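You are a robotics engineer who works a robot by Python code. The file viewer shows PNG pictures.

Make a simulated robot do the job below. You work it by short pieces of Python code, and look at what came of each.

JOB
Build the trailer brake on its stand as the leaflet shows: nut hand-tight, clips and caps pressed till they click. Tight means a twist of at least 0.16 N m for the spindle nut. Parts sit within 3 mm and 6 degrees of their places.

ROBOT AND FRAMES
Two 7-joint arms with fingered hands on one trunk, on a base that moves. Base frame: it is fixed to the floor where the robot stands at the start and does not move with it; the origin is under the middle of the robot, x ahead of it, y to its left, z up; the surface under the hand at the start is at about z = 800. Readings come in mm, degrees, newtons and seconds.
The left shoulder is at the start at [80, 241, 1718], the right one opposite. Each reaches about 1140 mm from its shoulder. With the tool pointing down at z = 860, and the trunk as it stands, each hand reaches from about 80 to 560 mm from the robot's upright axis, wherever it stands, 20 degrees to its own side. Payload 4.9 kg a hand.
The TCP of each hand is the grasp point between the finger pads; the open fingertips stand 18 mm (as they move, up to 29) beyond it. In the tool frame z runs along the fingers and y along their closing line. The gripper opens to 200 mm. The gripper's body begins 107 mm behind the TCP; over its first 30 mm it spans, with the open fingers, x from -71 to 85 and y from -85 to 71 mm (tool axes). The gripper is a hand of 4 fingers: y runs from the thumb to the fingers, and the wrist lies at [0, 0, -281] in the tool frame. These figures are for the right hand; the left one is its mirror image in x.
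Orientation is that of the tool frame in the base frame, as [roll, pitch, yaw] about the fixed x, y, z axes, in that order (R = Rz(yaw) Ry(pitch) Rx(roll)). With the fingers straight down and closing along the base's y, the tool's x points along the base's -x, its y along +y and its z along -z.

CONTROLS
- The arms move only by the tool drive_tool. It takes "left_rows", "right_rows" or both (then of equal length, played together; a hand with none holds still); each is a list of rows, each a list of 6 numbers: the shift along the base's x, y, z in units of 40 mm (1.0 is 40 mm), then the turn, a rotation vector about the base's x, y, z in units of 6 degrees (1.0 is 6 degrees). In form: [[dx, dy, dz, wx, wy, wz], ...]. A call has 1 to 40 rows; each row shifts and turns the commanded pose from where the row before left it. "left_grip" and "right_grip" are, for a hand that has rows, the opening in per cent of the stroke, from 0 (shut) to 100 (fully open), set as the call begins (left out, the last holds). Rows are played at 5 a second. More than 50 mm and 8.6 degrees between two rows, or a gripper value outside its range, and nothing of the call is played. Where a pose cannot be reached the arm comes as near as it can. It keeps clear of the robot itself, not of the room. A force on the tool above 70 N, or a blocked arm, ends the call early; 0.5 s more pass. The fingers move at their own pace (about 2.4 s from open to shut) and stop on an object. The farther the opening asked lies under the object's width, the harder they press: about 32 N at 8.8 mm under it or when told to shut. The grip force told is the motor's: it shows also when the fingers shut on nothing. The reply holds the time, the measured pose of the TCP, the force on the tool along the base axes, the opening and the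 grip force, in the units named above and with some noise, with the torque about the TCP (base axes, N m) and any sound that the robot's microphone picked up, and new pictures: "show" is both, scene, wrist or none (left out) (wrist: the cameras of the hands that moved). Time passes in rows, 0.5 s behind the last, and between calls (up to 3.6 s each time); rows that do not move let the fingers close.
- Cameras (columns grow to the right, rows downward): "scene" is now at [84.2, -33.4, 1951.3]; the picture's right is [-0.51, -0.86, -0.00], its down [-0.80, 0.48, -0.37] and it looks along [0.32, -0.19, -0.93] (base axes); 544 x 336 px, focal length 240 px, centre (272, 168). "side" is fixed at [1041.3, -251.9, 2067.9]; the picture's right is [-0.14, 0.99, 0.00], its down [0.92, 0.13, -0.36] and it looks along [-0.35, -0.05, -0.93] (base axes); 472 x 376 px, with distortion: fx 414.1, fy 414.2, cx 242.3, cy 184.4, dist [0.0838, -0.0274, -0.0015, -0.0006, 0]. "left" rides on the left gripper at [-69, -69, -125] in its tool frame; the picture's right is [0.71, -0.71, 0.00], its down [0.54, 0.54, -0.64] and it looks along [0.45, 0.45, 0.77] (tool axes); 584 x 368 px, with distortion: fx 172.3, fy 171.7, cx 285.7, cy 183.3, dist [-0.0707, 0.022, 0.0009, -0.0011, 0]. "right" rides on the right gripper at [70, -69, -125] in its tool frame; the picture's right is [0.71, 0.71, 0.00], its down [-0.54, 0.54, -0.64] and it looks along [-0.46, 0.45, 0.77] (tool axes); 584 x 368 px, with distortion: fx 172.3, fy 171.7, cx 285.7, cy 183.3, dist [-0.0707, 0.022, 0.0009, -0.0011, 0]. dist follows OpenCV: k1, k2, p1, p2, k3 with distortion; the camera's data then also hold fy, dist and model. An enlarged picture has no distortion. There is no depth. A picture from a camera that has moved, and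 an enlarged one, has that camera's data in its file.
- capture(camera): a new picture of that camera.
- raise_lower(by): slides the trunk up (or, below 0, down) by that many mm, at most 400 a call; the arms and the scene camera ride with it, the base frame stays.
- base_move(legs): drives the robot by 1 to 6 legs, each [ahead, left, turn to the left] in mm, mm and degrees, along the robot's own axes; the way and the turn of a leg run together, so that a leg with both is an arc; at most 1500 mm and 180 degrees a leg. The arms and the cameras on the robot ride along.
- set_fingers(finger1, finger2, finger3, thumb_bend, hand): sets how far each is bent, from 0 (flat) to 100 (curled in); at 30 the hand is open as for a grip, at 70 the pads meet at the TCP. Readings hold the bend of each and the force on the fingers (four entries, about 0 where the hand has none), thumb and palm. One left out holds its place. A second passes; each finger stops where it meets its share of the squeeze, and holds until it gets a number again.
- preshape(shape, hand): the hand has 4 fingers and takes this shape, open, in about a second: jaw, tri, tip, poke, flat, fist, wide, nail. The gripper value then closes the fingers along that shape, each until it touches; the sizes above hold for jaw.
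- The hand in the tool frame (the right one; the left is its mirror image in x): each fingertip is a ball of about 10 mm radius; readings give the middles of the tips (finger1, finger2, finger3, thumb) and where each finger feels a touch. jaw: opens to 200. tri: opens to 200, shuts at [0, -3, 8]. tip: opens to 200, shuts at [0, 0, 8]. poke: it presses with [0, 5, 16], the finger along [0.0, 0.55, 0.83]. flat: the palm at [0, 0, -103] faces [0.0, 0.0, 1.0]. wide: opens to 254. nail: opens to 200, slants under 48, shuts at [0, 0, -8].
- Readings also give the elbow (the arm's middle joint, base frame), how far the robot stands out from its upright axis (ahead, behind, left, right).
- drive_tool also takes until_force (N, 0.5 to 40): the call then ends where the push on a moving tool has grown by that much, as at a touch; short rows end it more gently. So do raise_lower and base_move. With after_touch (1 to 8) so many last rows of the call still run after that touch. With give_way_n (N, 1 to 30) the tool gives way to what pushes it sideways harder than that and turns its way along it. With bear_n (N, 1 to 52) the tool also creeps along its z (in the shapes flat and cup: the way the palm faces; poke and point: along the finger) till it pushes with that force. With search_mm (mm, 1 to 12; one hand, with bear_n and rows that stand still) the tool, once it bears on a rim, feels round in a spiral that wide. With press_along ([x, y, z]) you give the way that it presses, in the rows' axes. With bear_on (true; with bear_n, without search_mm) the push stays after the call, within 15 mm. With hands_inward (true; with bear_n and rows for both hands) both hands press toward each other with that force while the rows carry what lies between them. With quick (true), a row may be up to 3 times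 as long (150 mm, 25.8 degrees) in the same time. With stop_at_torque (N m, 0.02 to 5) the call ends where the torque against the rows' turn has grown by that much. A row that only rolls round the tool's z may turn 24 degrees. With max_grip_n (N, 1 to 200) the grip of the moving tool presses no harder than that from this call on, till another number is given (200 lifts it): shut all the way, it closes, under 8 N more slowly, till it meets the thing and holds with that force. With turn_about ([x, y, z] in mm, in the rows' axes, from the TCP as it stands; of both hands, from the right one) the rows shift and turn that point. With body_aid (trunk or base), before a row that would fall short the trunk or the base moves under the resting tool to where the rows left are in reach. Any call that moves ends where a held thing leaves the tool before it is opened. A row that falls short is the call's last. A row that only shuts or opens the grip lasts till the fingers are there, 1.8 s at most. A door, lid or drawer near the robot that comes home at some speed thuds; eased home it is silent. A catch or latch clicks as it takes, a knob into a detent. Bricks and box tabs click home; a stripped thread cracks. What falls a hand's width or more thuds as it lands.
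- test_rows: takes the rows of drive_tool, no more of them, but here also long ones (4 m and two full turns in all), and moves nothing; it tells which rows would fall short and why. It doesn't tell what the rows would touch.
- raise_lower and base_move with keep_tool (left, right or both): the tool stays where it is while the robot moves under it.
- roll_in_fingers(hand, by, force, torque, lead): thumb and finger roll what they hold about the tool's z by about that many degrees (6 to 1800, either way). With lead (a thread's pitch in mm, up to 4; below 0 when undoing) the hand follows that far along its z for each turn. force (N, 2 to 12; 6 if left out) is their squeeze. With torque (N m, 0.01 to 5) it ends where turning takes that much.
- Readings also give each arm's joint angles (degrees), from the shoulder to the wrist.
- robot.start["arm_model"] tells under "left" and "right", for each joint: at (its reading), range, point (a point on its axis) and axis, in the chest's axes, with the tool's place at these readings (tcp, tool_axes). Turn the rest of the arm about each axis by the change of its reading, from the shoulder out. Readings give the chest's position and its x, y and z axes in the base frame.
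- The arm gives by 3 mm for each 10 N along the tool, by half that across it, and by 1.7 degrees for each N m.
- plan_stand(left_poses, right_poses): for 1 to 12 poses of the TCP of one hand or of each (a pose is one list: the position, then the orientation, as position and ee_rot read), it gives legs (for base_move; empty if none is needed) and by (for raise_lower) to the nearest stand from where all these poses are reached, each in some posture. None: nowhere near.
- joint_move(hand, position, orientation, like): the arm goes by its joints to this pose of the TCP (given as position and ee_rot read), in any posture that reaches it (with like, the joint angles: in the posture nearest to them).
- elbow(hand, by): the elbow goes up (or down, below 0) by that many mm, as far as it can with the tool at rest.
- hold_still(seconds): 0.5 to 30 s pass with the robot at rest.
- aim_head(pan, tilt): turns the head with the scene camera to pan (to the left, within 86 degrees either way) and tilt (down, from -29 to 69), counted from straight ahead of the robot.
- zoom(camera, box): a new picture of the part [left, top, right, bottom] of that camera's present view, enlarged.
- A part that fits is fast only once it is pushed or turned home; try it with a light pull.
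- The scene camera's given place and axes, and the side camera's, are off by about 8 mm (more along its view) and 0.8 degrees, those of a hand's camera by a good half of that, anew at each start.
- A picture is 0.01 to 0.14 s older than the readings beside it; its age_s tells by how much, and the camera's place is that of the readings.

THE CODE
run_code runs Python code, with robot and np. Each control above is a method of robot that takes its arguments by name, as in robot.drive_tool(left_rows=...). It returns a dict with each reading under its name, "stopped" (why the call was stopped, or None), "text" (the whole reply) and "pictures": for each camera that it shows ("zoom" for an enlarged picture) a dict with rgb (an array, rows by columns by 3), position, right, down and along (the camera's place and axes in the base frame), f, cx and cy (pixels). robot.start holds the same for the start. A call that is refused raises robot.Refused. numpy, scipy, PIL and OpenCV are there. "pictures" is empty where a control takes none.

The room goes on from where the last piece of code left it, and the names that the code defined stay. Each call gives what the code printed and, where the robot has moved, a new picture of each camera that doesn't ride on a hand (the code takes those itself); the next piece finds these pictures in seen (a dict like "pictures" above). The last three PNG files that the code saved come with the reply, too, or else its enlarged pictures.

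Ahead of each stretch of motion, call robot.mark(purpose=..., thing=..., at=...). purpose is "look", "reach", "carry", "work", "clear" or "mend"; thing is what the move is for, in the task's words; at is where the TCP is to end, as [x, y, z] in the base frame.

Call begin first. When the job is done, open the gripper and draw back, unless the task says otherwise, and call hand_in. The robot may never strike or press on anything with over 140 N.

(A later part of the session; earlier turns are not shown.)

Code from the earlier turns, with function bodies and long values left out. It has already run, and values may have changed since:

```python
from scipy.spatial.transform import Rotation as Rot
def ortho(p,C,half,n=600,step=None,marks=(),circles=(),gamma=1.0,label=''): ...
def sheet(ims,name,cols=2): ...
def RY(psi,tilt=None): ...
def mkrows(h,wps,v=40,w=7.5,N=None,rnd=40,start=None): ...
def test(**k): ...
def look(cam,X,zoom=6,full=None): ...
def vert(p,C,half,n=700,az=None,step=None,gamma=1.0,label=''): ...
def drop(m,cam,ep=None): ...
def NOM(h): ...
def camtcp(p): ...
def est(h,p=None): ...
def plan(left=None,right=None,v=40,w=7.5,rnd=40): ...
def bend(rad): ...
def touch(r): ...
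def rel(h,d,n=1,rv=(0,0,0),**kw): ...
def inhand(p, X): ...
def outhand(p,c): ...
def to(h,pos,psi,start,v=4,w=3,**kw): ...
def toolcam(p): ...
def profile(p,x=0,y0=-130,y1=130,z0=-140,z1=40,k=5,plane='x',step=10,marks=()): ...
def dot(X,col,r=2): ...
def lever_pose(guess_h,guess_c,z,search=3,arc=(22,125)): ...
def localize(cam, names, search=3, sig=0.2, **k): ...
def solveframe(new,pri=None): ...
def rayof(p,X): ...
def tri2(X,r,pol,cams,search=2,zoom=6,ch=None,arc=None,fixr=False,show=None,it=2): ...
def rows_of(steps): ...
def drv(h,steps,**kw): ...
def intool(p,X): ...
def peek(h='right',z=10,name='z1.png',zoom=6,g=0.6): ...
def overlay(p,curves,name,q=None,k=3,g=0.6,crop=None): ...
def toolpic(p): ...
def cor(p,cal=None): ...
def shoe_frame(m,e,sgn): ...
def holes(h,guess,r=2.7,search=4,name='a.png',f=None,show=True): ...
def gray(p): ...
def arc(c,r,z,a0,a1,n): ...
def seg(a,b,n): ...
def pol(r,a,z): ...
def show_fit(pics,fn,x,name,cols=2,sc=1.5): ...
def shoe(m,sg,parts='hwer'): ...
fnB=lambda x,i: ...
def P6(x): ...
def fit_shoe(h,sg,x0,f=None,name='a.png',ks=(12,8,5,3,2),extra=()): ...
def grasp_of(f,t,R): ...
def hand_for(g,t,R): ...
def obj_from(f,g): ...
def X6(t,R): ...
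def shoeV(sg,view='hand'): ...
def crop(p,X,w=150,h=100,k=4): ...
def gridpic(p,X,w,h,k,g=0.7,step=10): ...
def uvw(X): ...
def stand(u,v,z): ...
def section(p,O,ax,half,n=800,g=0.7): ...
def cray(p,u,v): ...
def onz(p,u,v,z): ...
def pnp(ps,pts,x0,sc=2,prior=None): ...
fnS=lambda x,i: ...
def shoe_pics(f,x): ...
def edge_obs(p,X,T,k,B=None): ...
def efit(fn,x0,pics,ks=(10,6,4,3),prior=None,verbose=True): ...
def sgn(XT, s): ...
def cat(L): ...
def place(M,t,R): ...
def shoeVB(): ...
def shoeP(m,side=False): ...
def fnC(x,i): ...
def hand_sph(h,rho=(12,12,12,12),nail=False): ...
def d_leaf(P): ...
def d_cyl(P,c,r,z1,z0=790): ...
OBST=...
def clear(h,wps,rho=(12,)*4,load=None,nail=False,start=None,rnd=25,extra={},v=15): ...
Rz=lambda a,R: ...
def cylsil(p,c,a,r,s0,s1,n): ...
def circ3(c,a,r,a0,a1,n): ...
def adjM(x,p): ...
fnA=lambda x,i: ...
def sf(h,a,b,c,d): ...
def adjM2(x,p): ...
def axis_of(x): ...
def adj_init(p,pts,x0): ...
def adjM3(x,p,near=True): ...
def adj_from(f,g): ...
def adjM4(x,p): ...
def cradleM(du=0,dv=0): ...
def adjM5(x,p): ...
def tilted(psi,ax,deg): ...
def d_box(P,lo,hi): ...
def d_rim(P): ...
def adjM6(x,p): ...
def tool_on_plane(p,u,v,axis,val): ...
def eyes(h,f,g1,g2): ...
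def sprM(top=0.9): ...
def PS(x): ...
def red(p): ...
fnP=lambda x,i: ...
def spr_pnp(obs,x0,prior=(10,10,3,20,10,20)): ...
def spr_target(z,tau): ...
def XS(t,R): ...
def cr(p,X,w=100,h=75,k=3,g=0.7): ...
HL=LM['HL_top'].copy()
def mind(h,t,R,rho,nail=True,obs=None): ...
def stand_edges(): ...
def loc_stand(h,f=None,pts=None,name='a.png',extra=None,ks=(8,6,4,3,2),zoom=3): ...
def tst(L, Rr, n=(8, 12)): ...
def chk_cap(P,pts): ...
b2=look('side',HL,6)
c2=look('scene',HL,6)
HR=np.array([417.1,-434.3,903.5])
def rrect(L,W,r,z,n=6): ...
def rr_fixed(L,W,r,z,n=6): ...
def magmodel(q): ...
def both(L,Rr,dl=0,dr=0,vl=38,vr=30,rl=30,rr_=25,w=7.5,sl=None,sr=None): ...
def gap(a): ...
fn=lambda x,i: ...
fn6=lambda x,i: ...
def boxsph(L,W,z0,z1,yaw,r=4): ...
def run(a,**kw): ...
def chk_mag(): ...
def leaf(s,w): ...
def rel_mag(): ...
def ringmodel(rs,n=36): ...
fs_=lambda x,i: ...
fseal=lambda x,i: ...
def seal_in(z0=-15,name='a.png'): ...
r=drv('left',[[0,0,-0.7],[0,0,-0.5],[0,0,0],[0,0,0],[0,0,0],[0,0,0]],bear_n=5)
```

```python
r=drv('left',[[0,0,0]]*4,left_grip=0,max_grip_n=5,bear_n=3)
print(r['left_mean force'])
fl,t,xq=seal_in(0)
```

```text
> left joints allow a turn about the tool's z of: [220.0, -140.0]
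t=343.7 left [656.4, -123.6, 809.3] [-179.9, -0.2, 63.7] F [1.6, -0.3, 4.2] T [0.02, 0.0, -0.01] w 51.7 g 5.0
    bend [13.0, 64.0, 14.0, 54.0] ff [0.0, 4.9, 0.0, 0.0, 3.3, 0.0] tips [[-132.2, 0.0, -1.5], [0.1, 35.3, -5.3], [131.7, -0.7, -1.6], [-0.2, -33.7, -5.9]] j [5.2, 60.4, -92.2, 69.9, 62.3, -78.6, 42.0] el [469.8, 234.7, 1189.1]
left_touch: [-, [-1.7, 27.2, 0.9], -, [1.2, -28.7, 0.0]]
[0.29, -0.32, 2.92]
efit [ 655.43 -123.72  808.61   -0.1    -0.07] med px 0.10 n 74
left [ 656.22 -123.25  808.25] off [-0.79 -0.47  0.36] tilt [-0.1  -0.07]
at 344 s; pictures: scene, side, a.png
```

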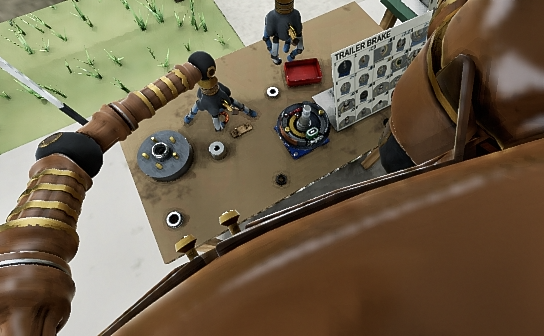

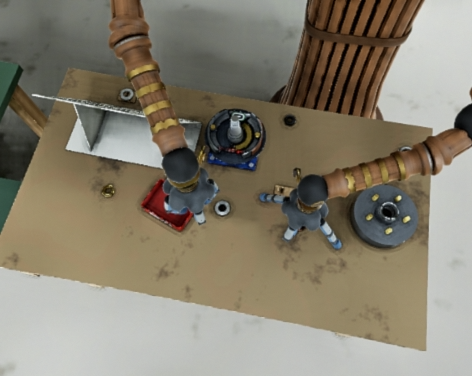

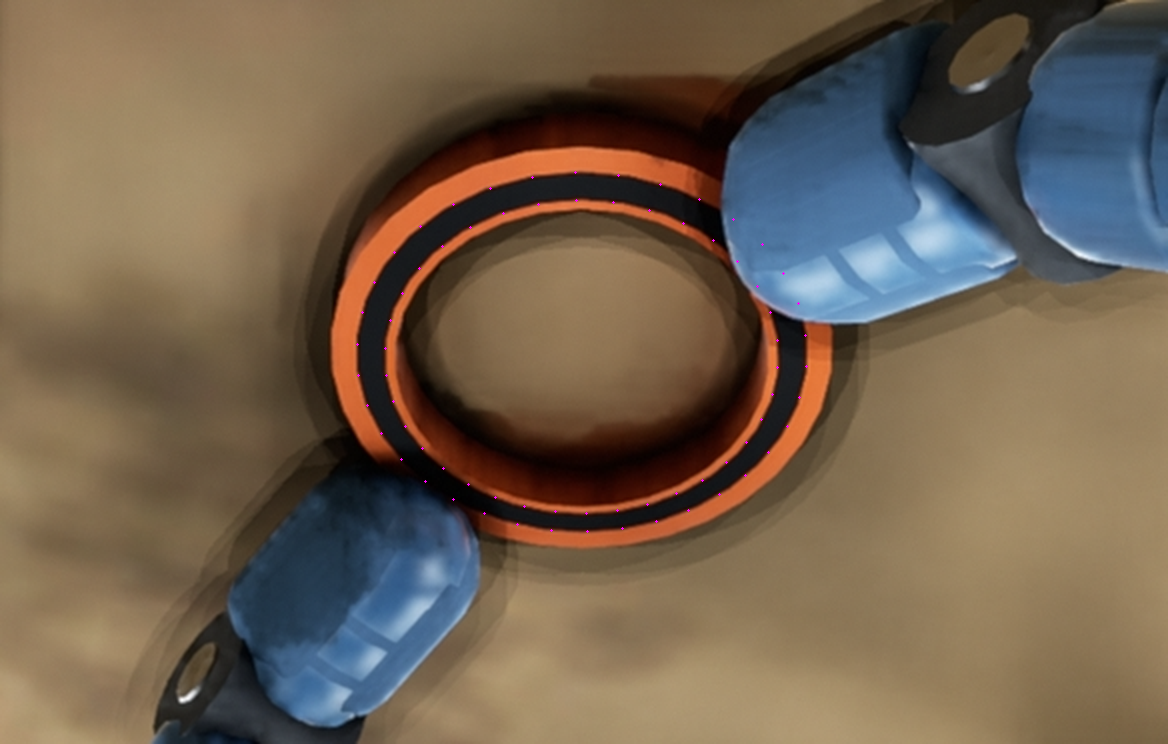

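```python
robot.mark(purpose='carry',thing='orange seal',at=[420.1,-362.4,897])
r=drv('left',[[0,0,2],[0,0,3],[0,0,5],[0,0,6]])
fl,t,xq=seal_in(2)
```

```text
> left joints allow a turn about the tool's z of: [220.0, -140.0]
t=344.9 left [656.0, -124.5, 822.9] [-179.9, -0.2, 63.7] F [-0.4, 0.0, 0.3] T [-0.03, 0.01, -0.02] w 51.5 g 5.3
    bend [17.0, 64.0, 18.0, 54.0] ff [0.0, 2.3, 0.1, 0.0, 2.5, 0.0] tips [[-126.2, -0.6, 2.1], [0.1, 33.8, -5.5], [125.7, 0.8, 1.9], [0.1, -34.3, -6.2]] j [5.7, 61.1, -91.6, 71.6, 62.5, -80.0, 42.5] el [471.6, 237.4, 1194.4]
left_touch: [-, [-3.6, 28.2, 3.0], -, [3.1, -29.5, 3.5]]
efit [ 653.87 -123.92  821.24   -0.36   -0.16] med px 0.12 n 72
left [ 655.17 -123.93  822.19] off [-1.31  0.01 -0.96] tilt [-0.36 -0.16]
at 345 s; pictures: scene, side, a.png
```

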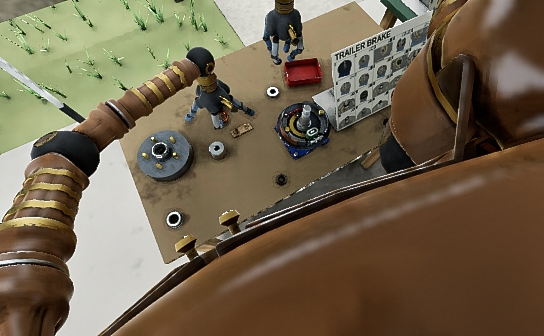

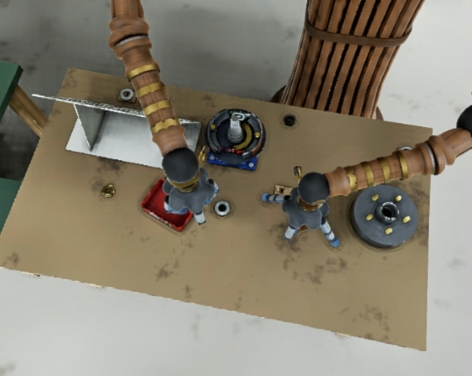

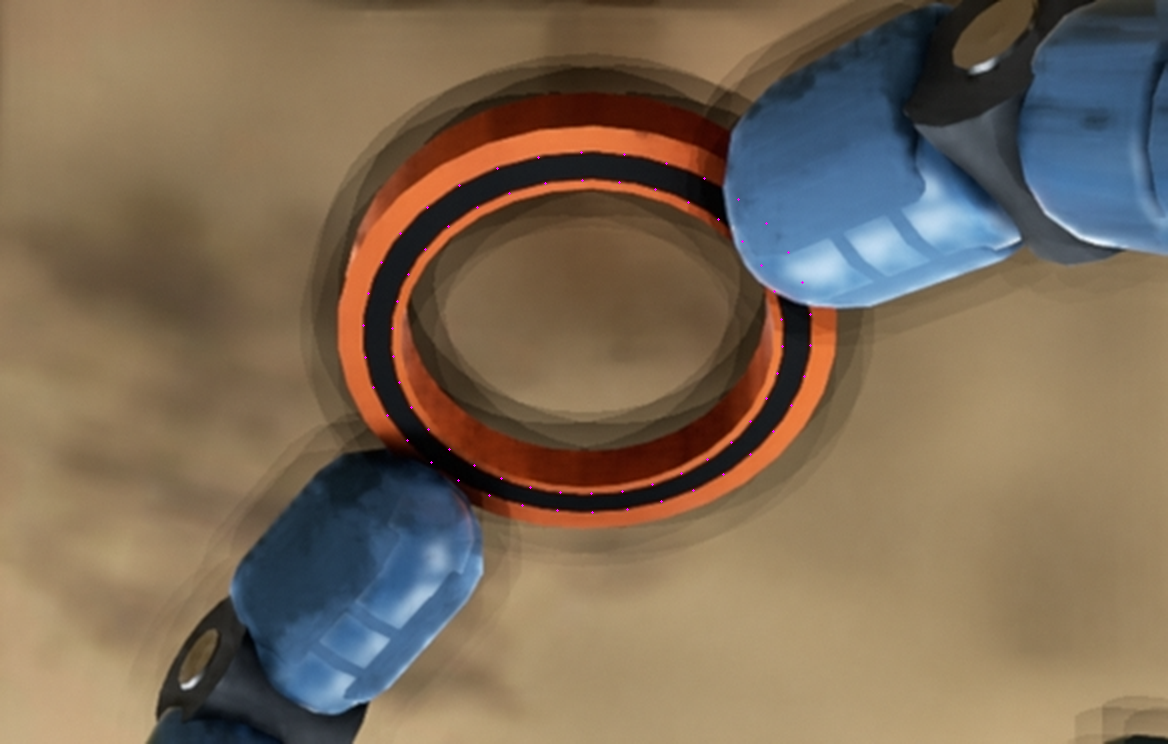

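```python
fl,t,xq=seal_in(1)
SP=np.array([420.08,-362.35,981.6])
def ringsph(ro,ri,z0,z1,n=24):
    r_=(ro-ri)/2; rr=(ro+ri)/2; zs=np.linspace(z0+min(r_,(z1-z0)/2),z1-min(r_,(z1-z0)/2),2)
    return np.array([[rr*np.cos(a),rr*np.sin(a),z,r_] for a in np.linspace(0,2*np.pi,n,endpoint=False) for z in zs])
WP=[([652,-128,880],62),([560,-215,990],52),([470,-305,1025],45),([421,-362,1020],42),([421,-362,1001],42)]
clear('left',WP,rho=(122,34,122,34),nail=True,load=ringsph(29.6,21.7,1,9),rnd=25)
test(left=WP)
def d_rbox(P,c,L,W,z1,yaw):
    Q=Rot.from_euler('z',-yaw,degrees=True).apply(P-np.array([c[0],c[1],0])); r_=9
    q=np.abs(Q[:,:2])-[L/2-r_,W/2-r_]; dh=np.linalg.norm(np.maximum(q,0),axis=1)+np.minimum(q.max(1),0)-r_; dv=Q[:,2]-z1
    return np.where((dh>0)&(dv>0),np.hypot(dh,dv),np.maximum(dh,dv))
EX2={'mag':lambda P:d_rbox(P,[367,-361],42,26,904.5,88.8),'caps':lambda P:np.minimum(d_cyl(P,HL[:2],8,907,880),d_cyl(P,HR[:2],8,907,880))}
for ps_ in (34,38,42,46):
    print(ps_,mind('left',np.array([420.1,-362.4,897]),RY(ps_),(122,34,122,34),obs={**OBST,**EX2}),mind('left',np.array([420.1,-362.4,900]),RY(ps_),(146,41,146,41),obs={**OBST,**EX2}))
```

```text
efit [ 653.88 -123.94  821.18   -0.31   -0.15] med px 0.12 n 71
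left [ 655.17 -123.93  822.19] off [-1.29 -0.01 -1.01] tilt [-0.31 -0.15]
('hand', 'leaf') 58.9 tcp [ 421. -362. 1001.] pt [  0.  88. -52.]
('hand', 'spindle') 14.6 tcp [ 519. -256. 1006.] pt [-122.    0.    1.]
('hand', 'shoes') 51.9 tcp [ 593. -184.  950.] pt [-122.    0.    1.]
('hand', 'pins') 68.2 tcp [ 593. -184.  950.] pt [-122.    0.    1.]
('load', 'leaf') 110.0 tcp [ 421. -362. 1001.] pt [-13.  22.   5.]
('load', 'spindle') 14.5 tcp [ 421. -362. 1001.] pt [-25.  -7.   5.]
('load', 'shoes') 99.8 tcp [ 519. -256. 1006.] pt [-26.   0.   5.]
('load', 'pins') 98.5 tcp [ 421. -362. 1001.] pt [-18.  18.   5.]
14 rows: every row is in reach
left fingertips at the last pose, as now bent (base frame): [[327.0, -446.0, 999.0], [444.0, -386.0, 1007.0], [514.0, -276.0, 999.0], [397.0, -335.0, 1006.0]]
34 {'leaf': 51.6, 'spindle': 4.8, 'shoes': 12.4, 'pins': 19.5, 'mag': 13.2, 'caps': 24.1} {'leaf': 47.1, 'spindle': 12.3, 'shoes': 9.0, 'pins': 20.1, 'mag': 13.4, 'caps': 24.3}
38 {'leaf': 56.7, 'spindle': 4.8, 'shoes': 12.4, 'pins': 16.6, 'mag': 10.4, 'caps': 28.0} {'leaf': 52.7, 'spindle': 12.3, 'shoes': 9.0, 'pins': 17.2, 'mag': 10.6, 'caps': 28.0}
42 {'leaf': 62.0, 'spindle': 4.8, 'shoes': 12.4, 'pins': 14.1, 'mag': 7.7, 'caps': 31.5} {'leaf': 58.6, 'spindle': 12.3, 'shoes': 9.0, 'pins': 14.8, 'mag': 7.8, 'caps': 31.6}
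46 {'leaf': 64.6, 'spindle': 4.8, 'shoes': 12.4, 'pins': 12.3, 'mag': 4.9, 'caps': 34.9} {'leaf': 64.6, 'spindle': 12.3, 'shoes': 9.0, 'pins': 12.9, 'mag': 5.0, 'caps': 34.9}
at 345 s; pictures: scene, side, a.png
```

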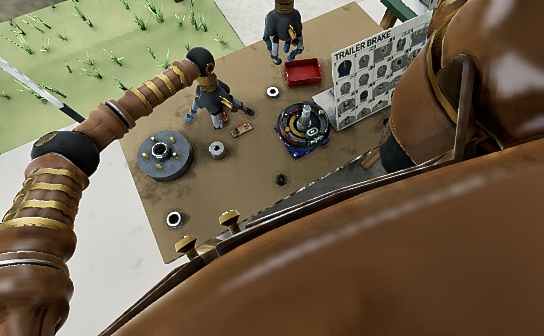

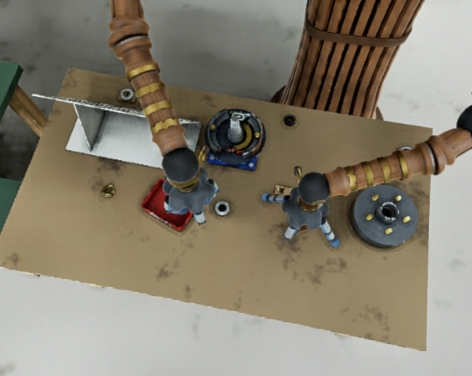

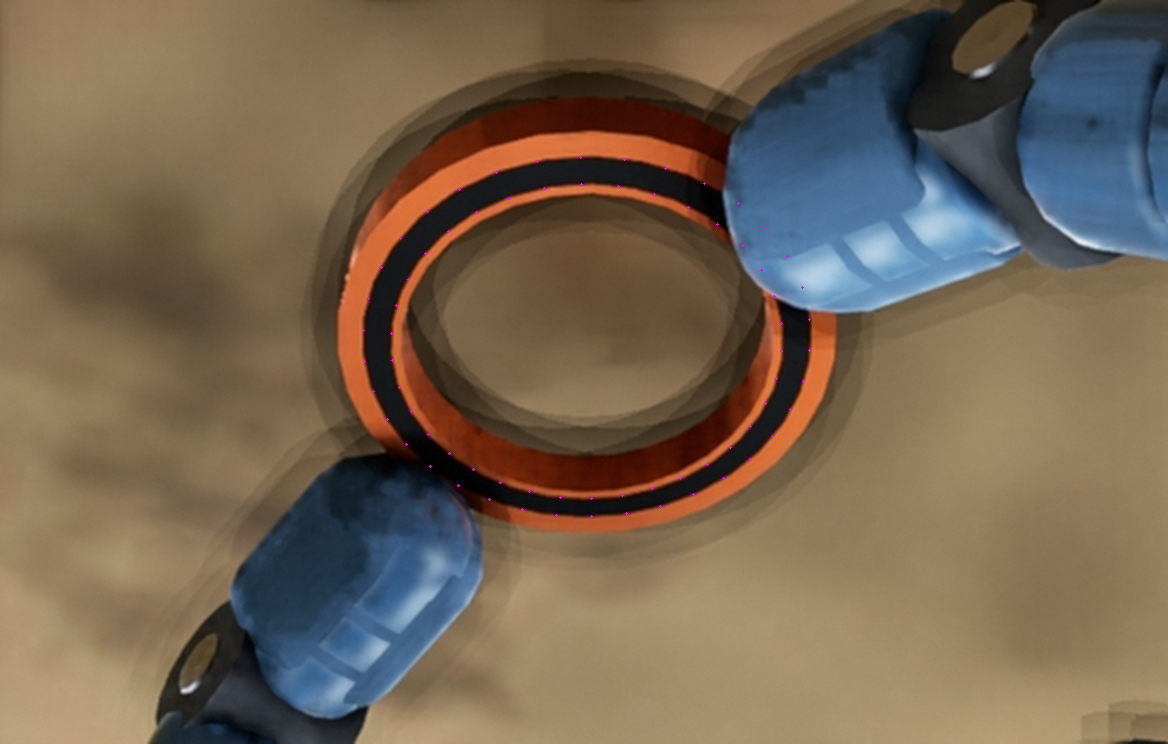

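```python
WP=[([652,-128,880],62),([560,-215,995],50),([470,-305,1028],42),([421.3,-362.4,1025],38),([421.3,-362.4,990],38),([421.3,-362.4,935],38)]
clear('left',WP,rho=(122,34,122,34),nail=True,load=ringsph(29.6,21.7,1,9),rnd=20,v=8)
a=dict(left_rows=mkrows('left',WP,v=24,w=4,rnd=20,start=est('left'))); print(len(a['left_rows']))
r=run(a)
fl,t,xq=seal_in(1)
PTS2=[stand(-60,50,885),stand(-60,-50,885),stand(20,70,885),stand(20,-70,885)]
t_,R_=loc_stand('left',fl,PTS2[:3],name='b.png'); print('seal true',xq[:3]+t_-t)
```

```text
('hand', 'leaf') 51.9 tcp [ 421. -362.  950.] pt [  0.  88. -52.]
('hand', 'spindle') 9.2 tcp [ 421. -362.  966.] pt [  0. -34.  -8.]
('hand', 'shoes') 34.4 tcp [ 421. -362.  935.] pt [-122.    0.    1.]
('hand', 'pins') 48.6 tcp [ 421. -362.  935.] pt [  0.  51. -13.]
('load', 'leaf') 103.2 tcp [ 421. -362.  935.] pt [-13.  22.   5.]
('load', 'spindle') 6.6 tcp [ 421. -362.  935.] pt [-18. -18.   5.]
('load', 'shoes') 55.6 tcp [ 421. -362.  935.] pt [ 7. 25.  5.]
('load', 'pins') 39.0 tcp [ 421. -362.  935.] pt [18. 18.  5.]
24
  > left joints allow a turn about the tool's z of: [220.0, -200.0]
t=350.1 left [421.8, -362.2, 935.6] [179.7, 0.3, 38.0] F [0.5, 0.4, 0.1] T [0.0, 0.05, 0.01] w 51.5 g 5.2
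    bend [17.0, 64.0, 18.0, 54.0] ff [0.0, 2.3, 0.0, 0.0, 2.4, 0.0] tips [[-126.2, -0.6, 2.1], [0.1, 33.8, -5.5], [125.7, 0.8, 1.9], [0.1, -34.3, -6.2]] j [-21.0, 67.7, -87.6, 79.1, 67.4, -87.7, 48.0] el [453.1, 55.2, 1244.9]
left_touch: [-, [-5.2, 28.0, 4.3], -, [3.5, -29.3, 4.0]]
efit [ 419.9  -361.77  933.78   -1.43   -0.25] med px 0.18 n 66
left [ 421.05 -362.28  934.77] off [-1.15  0.51 -0.99] tilt [-1.43 -0.25]
efit [ 0.46 -1.13  0.05] med px 0.32 n 329
hand true [ 420.58 -361.15  934.72]
seal true [ 419.44 -360.63  933.73]
at 350 s; pictures: scene, side, a.png
```

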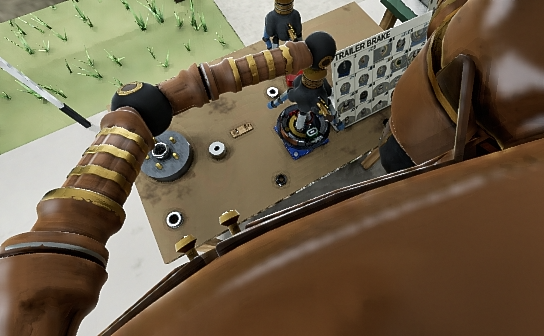

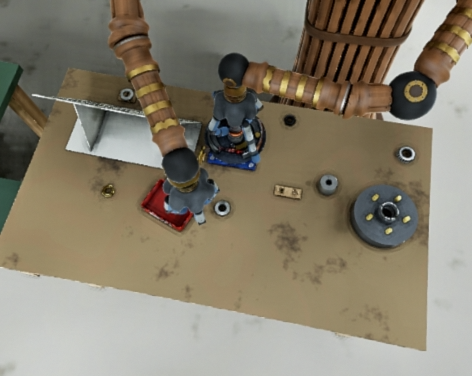

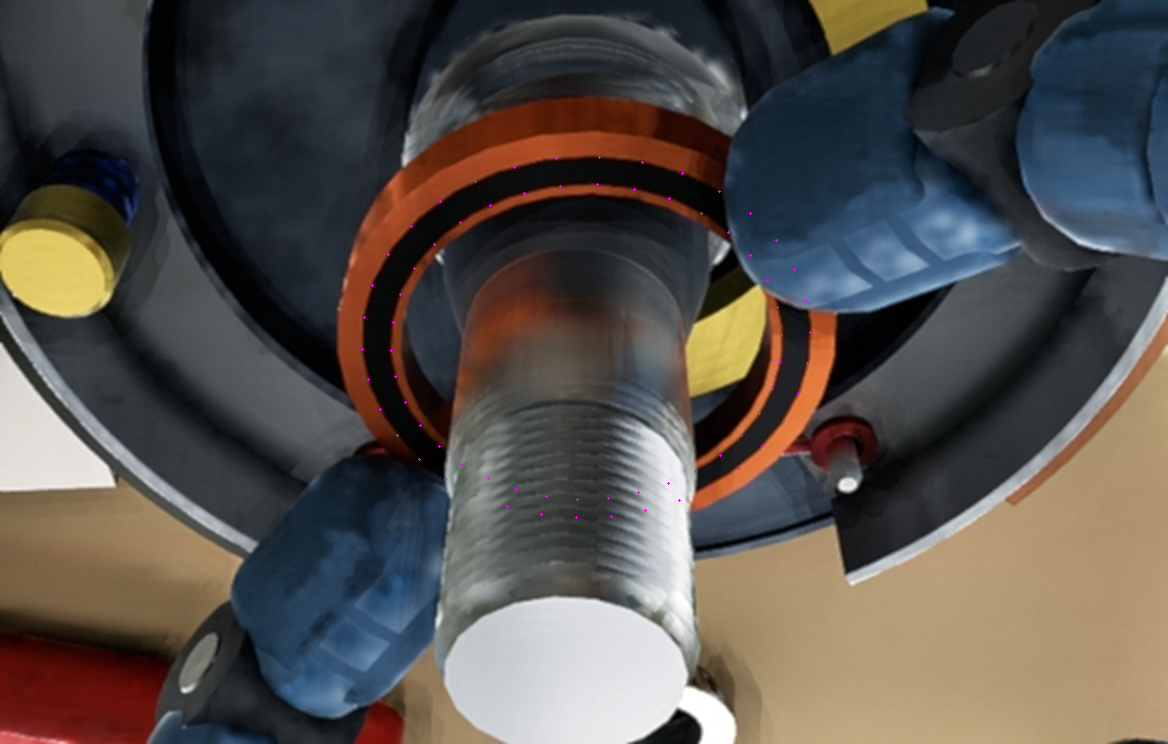

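```python
r=drv('left',[[0.3,-0.8,-6],[0.3,-0.6,-8],[0.05,-0.3,-8],[0,0,-4]])
fl,t,xq=seal_in(1)
t_,R_=loc_stand('left',fl,PTS2[:3],name='b.png'); print('seal true',xq[:3]+t_-t)
b=look('side',[420,-362,900],6); c=look('scene',[420,-362,900],6)
T=np.array([420.08,-362.35,xq[2]+t_[2]-t[2]])
sheet([ortho(b,T,36,700,circles=[(T,26.17),(T,22.87)]),ortho(c,T,36,700,circles=[(T,26.17),(T,22.87)])],'c.png')
```

```text
> left joints allow a turn about the tool's z of: [220.0, -150.0]
t=351.3 left [423.6, -364.0, 910.1] [179.7, 0.3, 38.0] F [-0.5, -0.3, -0.1] T [-0.01, -0.01, -0.01] w 51.5 g 4.7
    bend [17.0, 64.0, 18.0, 54.0] ff [0.0, 2.2, 0.1, 0.0, 2.4, 0.1] tips [[-126.2, -0.6, 2.1], [0.1, 33.8, -5.5], [125.7, 0.8, 1.9], [0.1, -34.3, -6.2]] j [-21.6, 66.0, -88.1, 76.9, 66.0, -86.0, 46.9] el [443.6, 49.6, 1234.5]
left_touch: [-, [-4.7, 28.0, 3.8], -, [3.1, -29.6, 3.9]]
efit [ 419.49 -363.32  908.37   -1.34    0.64] med px 0.11 n 56
left [ 420.85 -363.88  909.25] off [-1.36  0.57 -0.88] tilt [-1.34  0.64]
efit [-0.76 -1.18 -0.08] med px 0.40 n 277
hand true [ 421.61 -362.71  909.34]
seal true [ 420.25 -362.14  908.46]
at 351 s; pictures: scene, side, a.png, c.png
```

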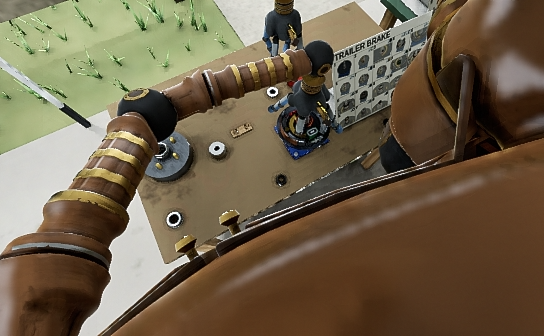

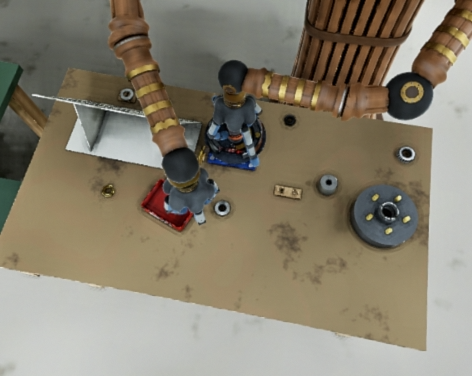

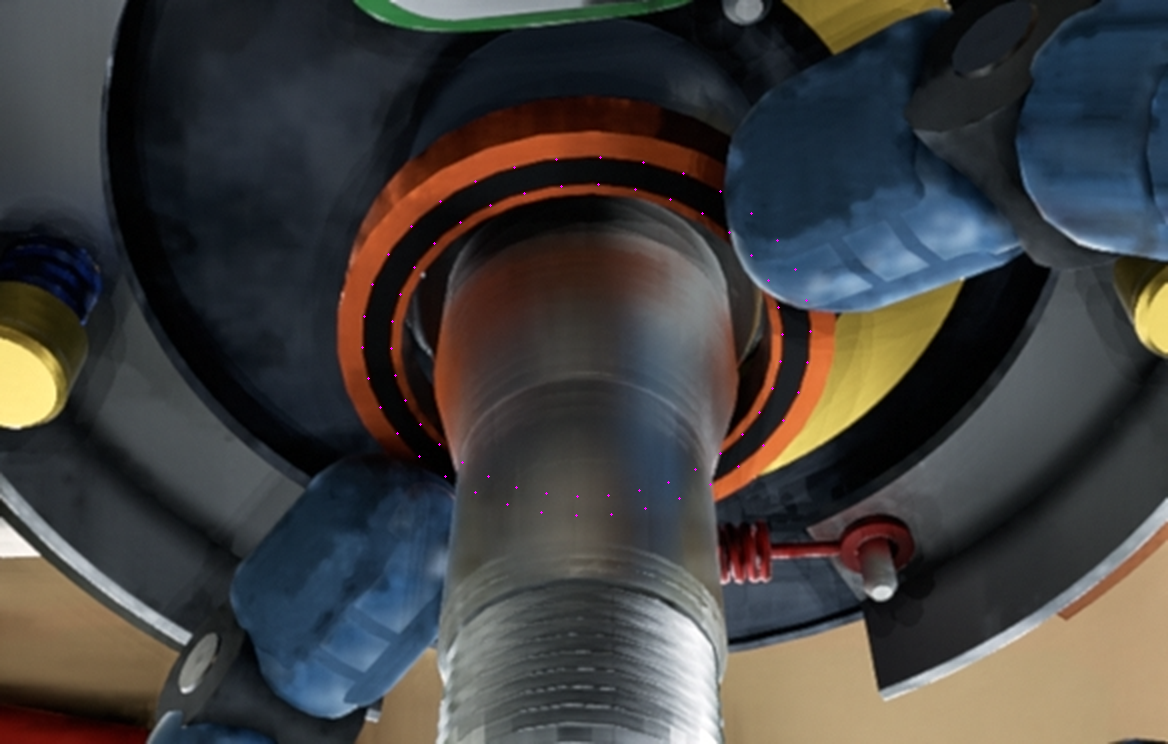

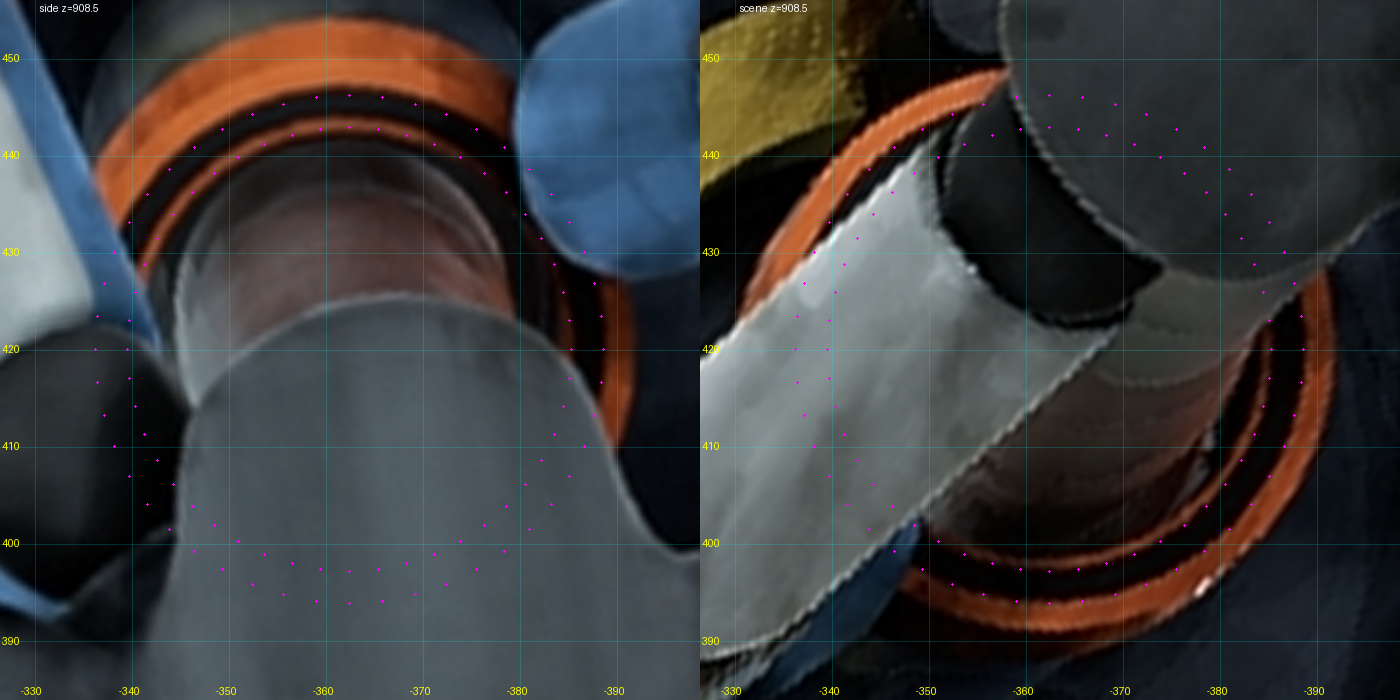

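```python
r=drv('left',[[-0.4,0,-1.5],[-0.3,0,-1.5]]+[[0,0,-2]]*7,until_force=6)
fl,t,xq=seal_in(1)
t_,R_=loc_stand('left',fl,PTS2[:3],name='b.png'); print('seal true',xq[:3]+t_-t)
```

```text
STOPPED: stopped in row 7 (left hand): the force on the tool changed by as much as was asked; the commanded pose now lies on the row's line, as far along as the tool got
  > left joints allow a turn about the tool's z of: [220.0, -150.0]
  > stopped in row 7 (left hand): the force on the tool changed by as much as was asked; the commanded pose now lies on the row's line, as far along as the tool got
t=353.2 left [422.4, -364.7, 902.4] [179.7, 0.3, 38.0] F [0.0, 0.7, 1.8] T [0.07, 0.0, 0.01] w 51.5 g 5.1
    bend [17.0, 65.0, 18.0, 54.0] ff [0.1, 2.6, 0.0, 0.0, 3.8, 0.0] tips [[-126.2, -0.6, 2.1], [0.1, 33.8, -5.5], [125.7, 0.8, 1.9], [0.2, -34.4, -6.6]] j [-21.9, 65.4, -88.1, 76.1, 65.5, -85.6, 46.5] el [441.8, 48.8, 1229.6]
left_touch: [-, [-4.7, 27.9, 4.3], -, [3.4, -29.9, 2.3]]
efit [ 420.6  -363.39  900.55   -0.49   -2.26] med px 0.25 n 57
left [ 421.44 -363.91  901.38] off [-0.84  0.52 -0.83] tilt [-0.49 -2.26]
efit [ 0.43 -0.43  0.29] med px 0.47 n 259
hand true [ 421.01 -363.47  901.09]
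seal true [ 420.17 -362.96  900.26]
at 353 s; pictures: scene, side, a.png
```

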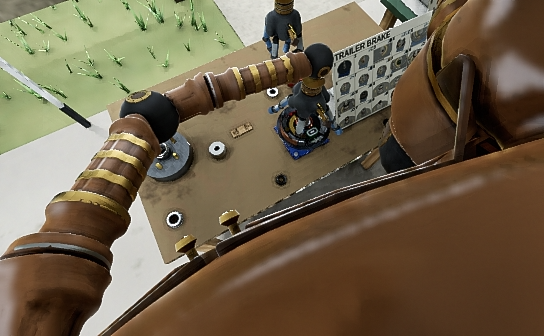

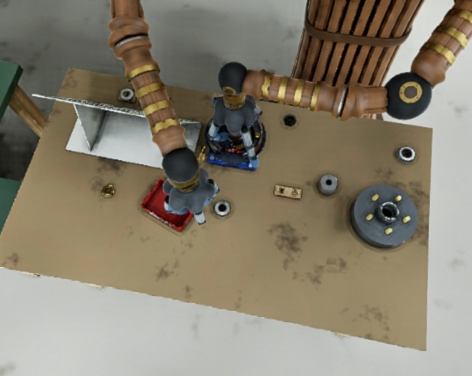

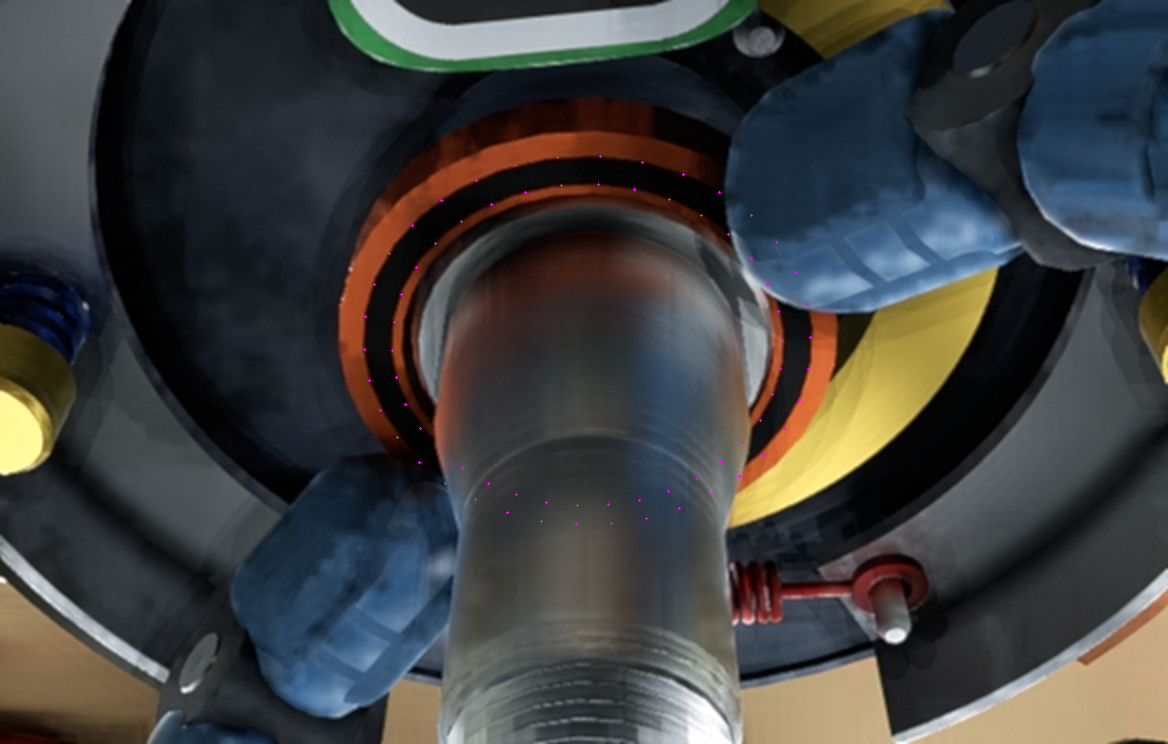

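```python
b=look('side',[425,-362,900],6); c=look('scene',[415,-362,900],6); a=look('left',[410,-362,900],6,fl)
sheet([cr(a,[410,-362,900],280,170,1.6),cr(b,[430,-362,900],110,70,4),cr(c,[412,-368,900],110,70,4)],'a.png')
```

```text
at 353 s; pictures: a.png
```

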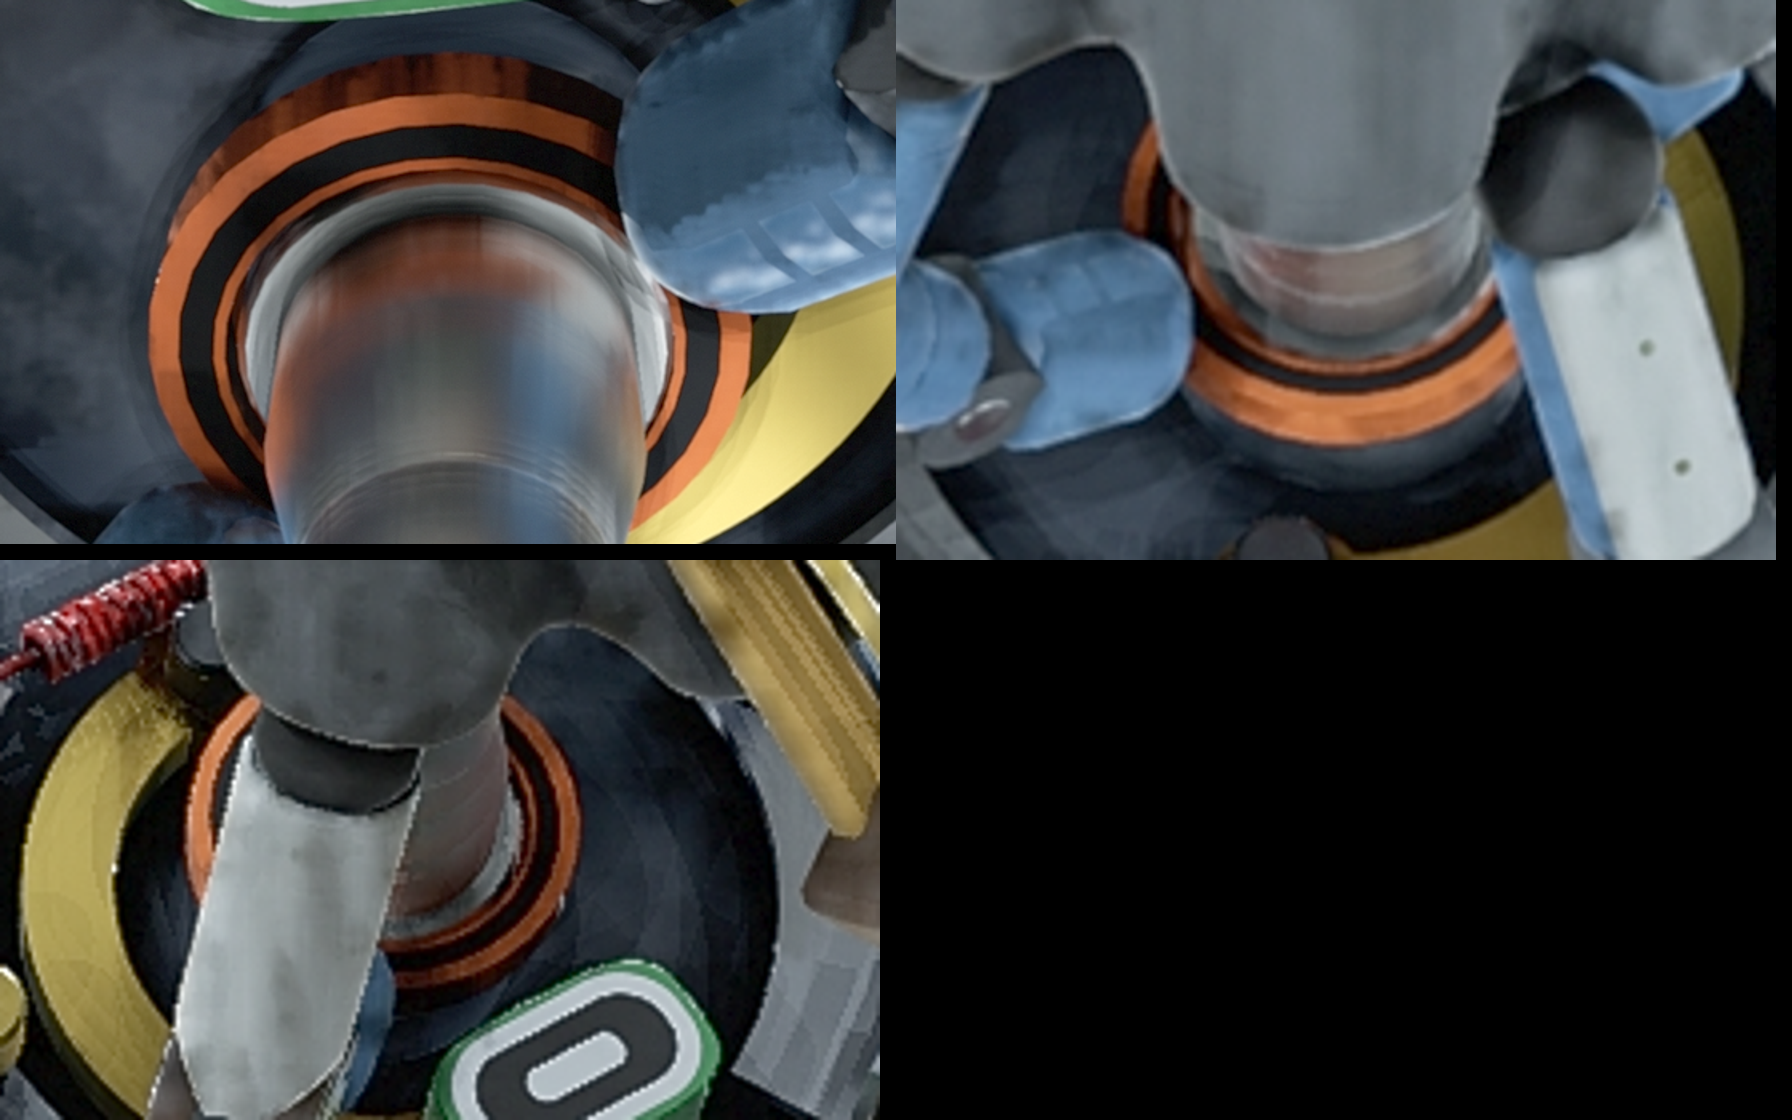

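```python
ims=[]
for z in (888,892,896,900):
    T=np.array([420.08,-362.35,z])
    ims.append(ortho(b2,T,32,480,circles=[(T,25),(T,21)]))
for z in (888,892,896,900):
    T=np.array([420.08,-362.35,z])
    ims.append(ortho(c2,T,32,480,circles=[(T,25),(T,21)]))
sheet(ims,'a.png',4)
```

```text
at 353 s; pictures: a.png
```

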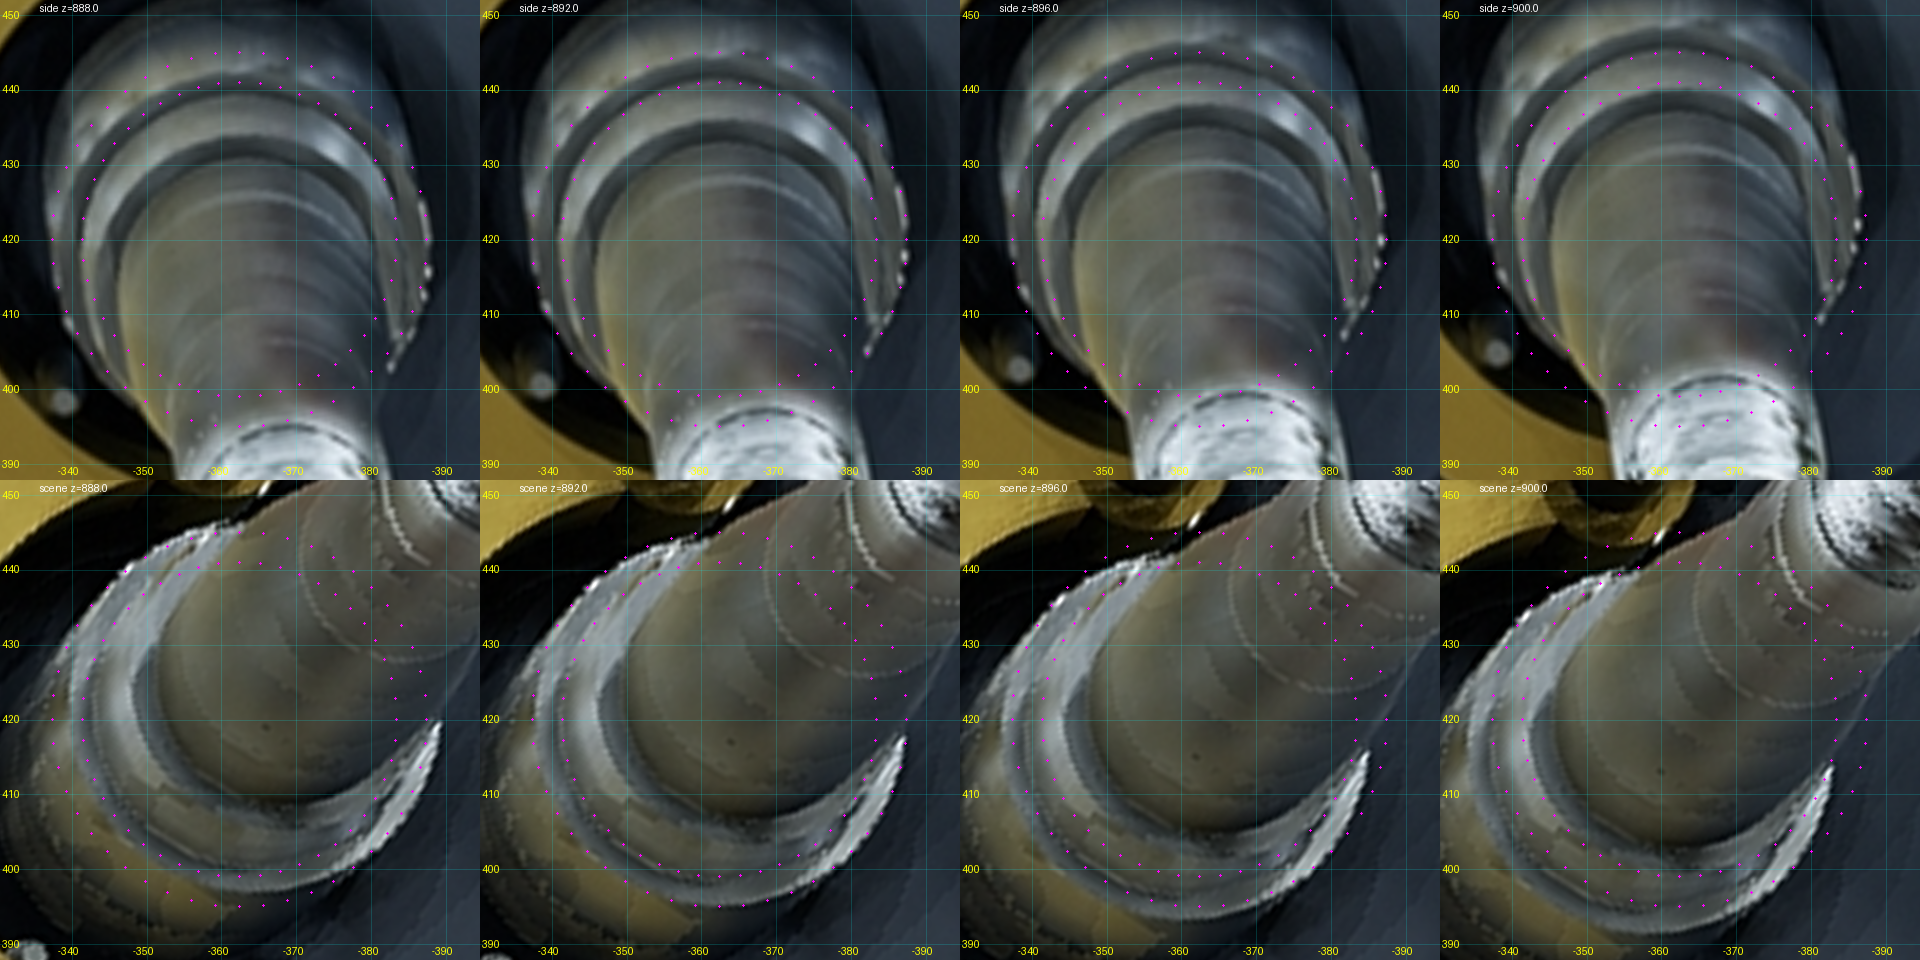

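```python
robot.mark(purpose='clear',thing='orange seal',at=[421,-363,1010])
r=drv('left',[[0,0,0]],left_grip=32,max_grip_n=200)
fl,t,xq=seal_in(1,'b.png')
IB=np.array([378,195,815.])
b=look('side',IB,6); c=look('scene',IB,6)
sheet([cr(b,IB,100,75,4),cr(c,IB,100,75,4)],'a.png')
```

```text
> left joints allow a turn about the tool's z of: [220.0, -150.0]
t=354.9 left [421.5, -364.0, 901.4] [179.7, 0.3, 38.0] F [-0.9, -0.8, 0.6] T [-0.03, 0.01, 0.03] w 64.3 g 0.0
    bend [0.0, 58.0, 0.0, 54.0] ff [0.1, 0.0, 0.0, 0.0, 0.0, 0.0] tips [[-142.9, -0.5, -10.6], [0.1, 42.3, 3.3], [138.6, 0.2, -7.1], [0.1, -41.2, 3.2]] j [-21.8, 65.3, -88.2, 76.3, 65.3, -85.5, 46.7] el [442.4, 56.0, 1227.6]
efit [ 419.76 -363.75  899.99   -0.01    0.04] med px 0.13 n 60
left [ 420.73 -363.92  900.1 ] off [-0.97  0.17 -0.11] tilt [-0.01  0.04]
at 355 s; pictures: scene, side, b.png, a.png
```

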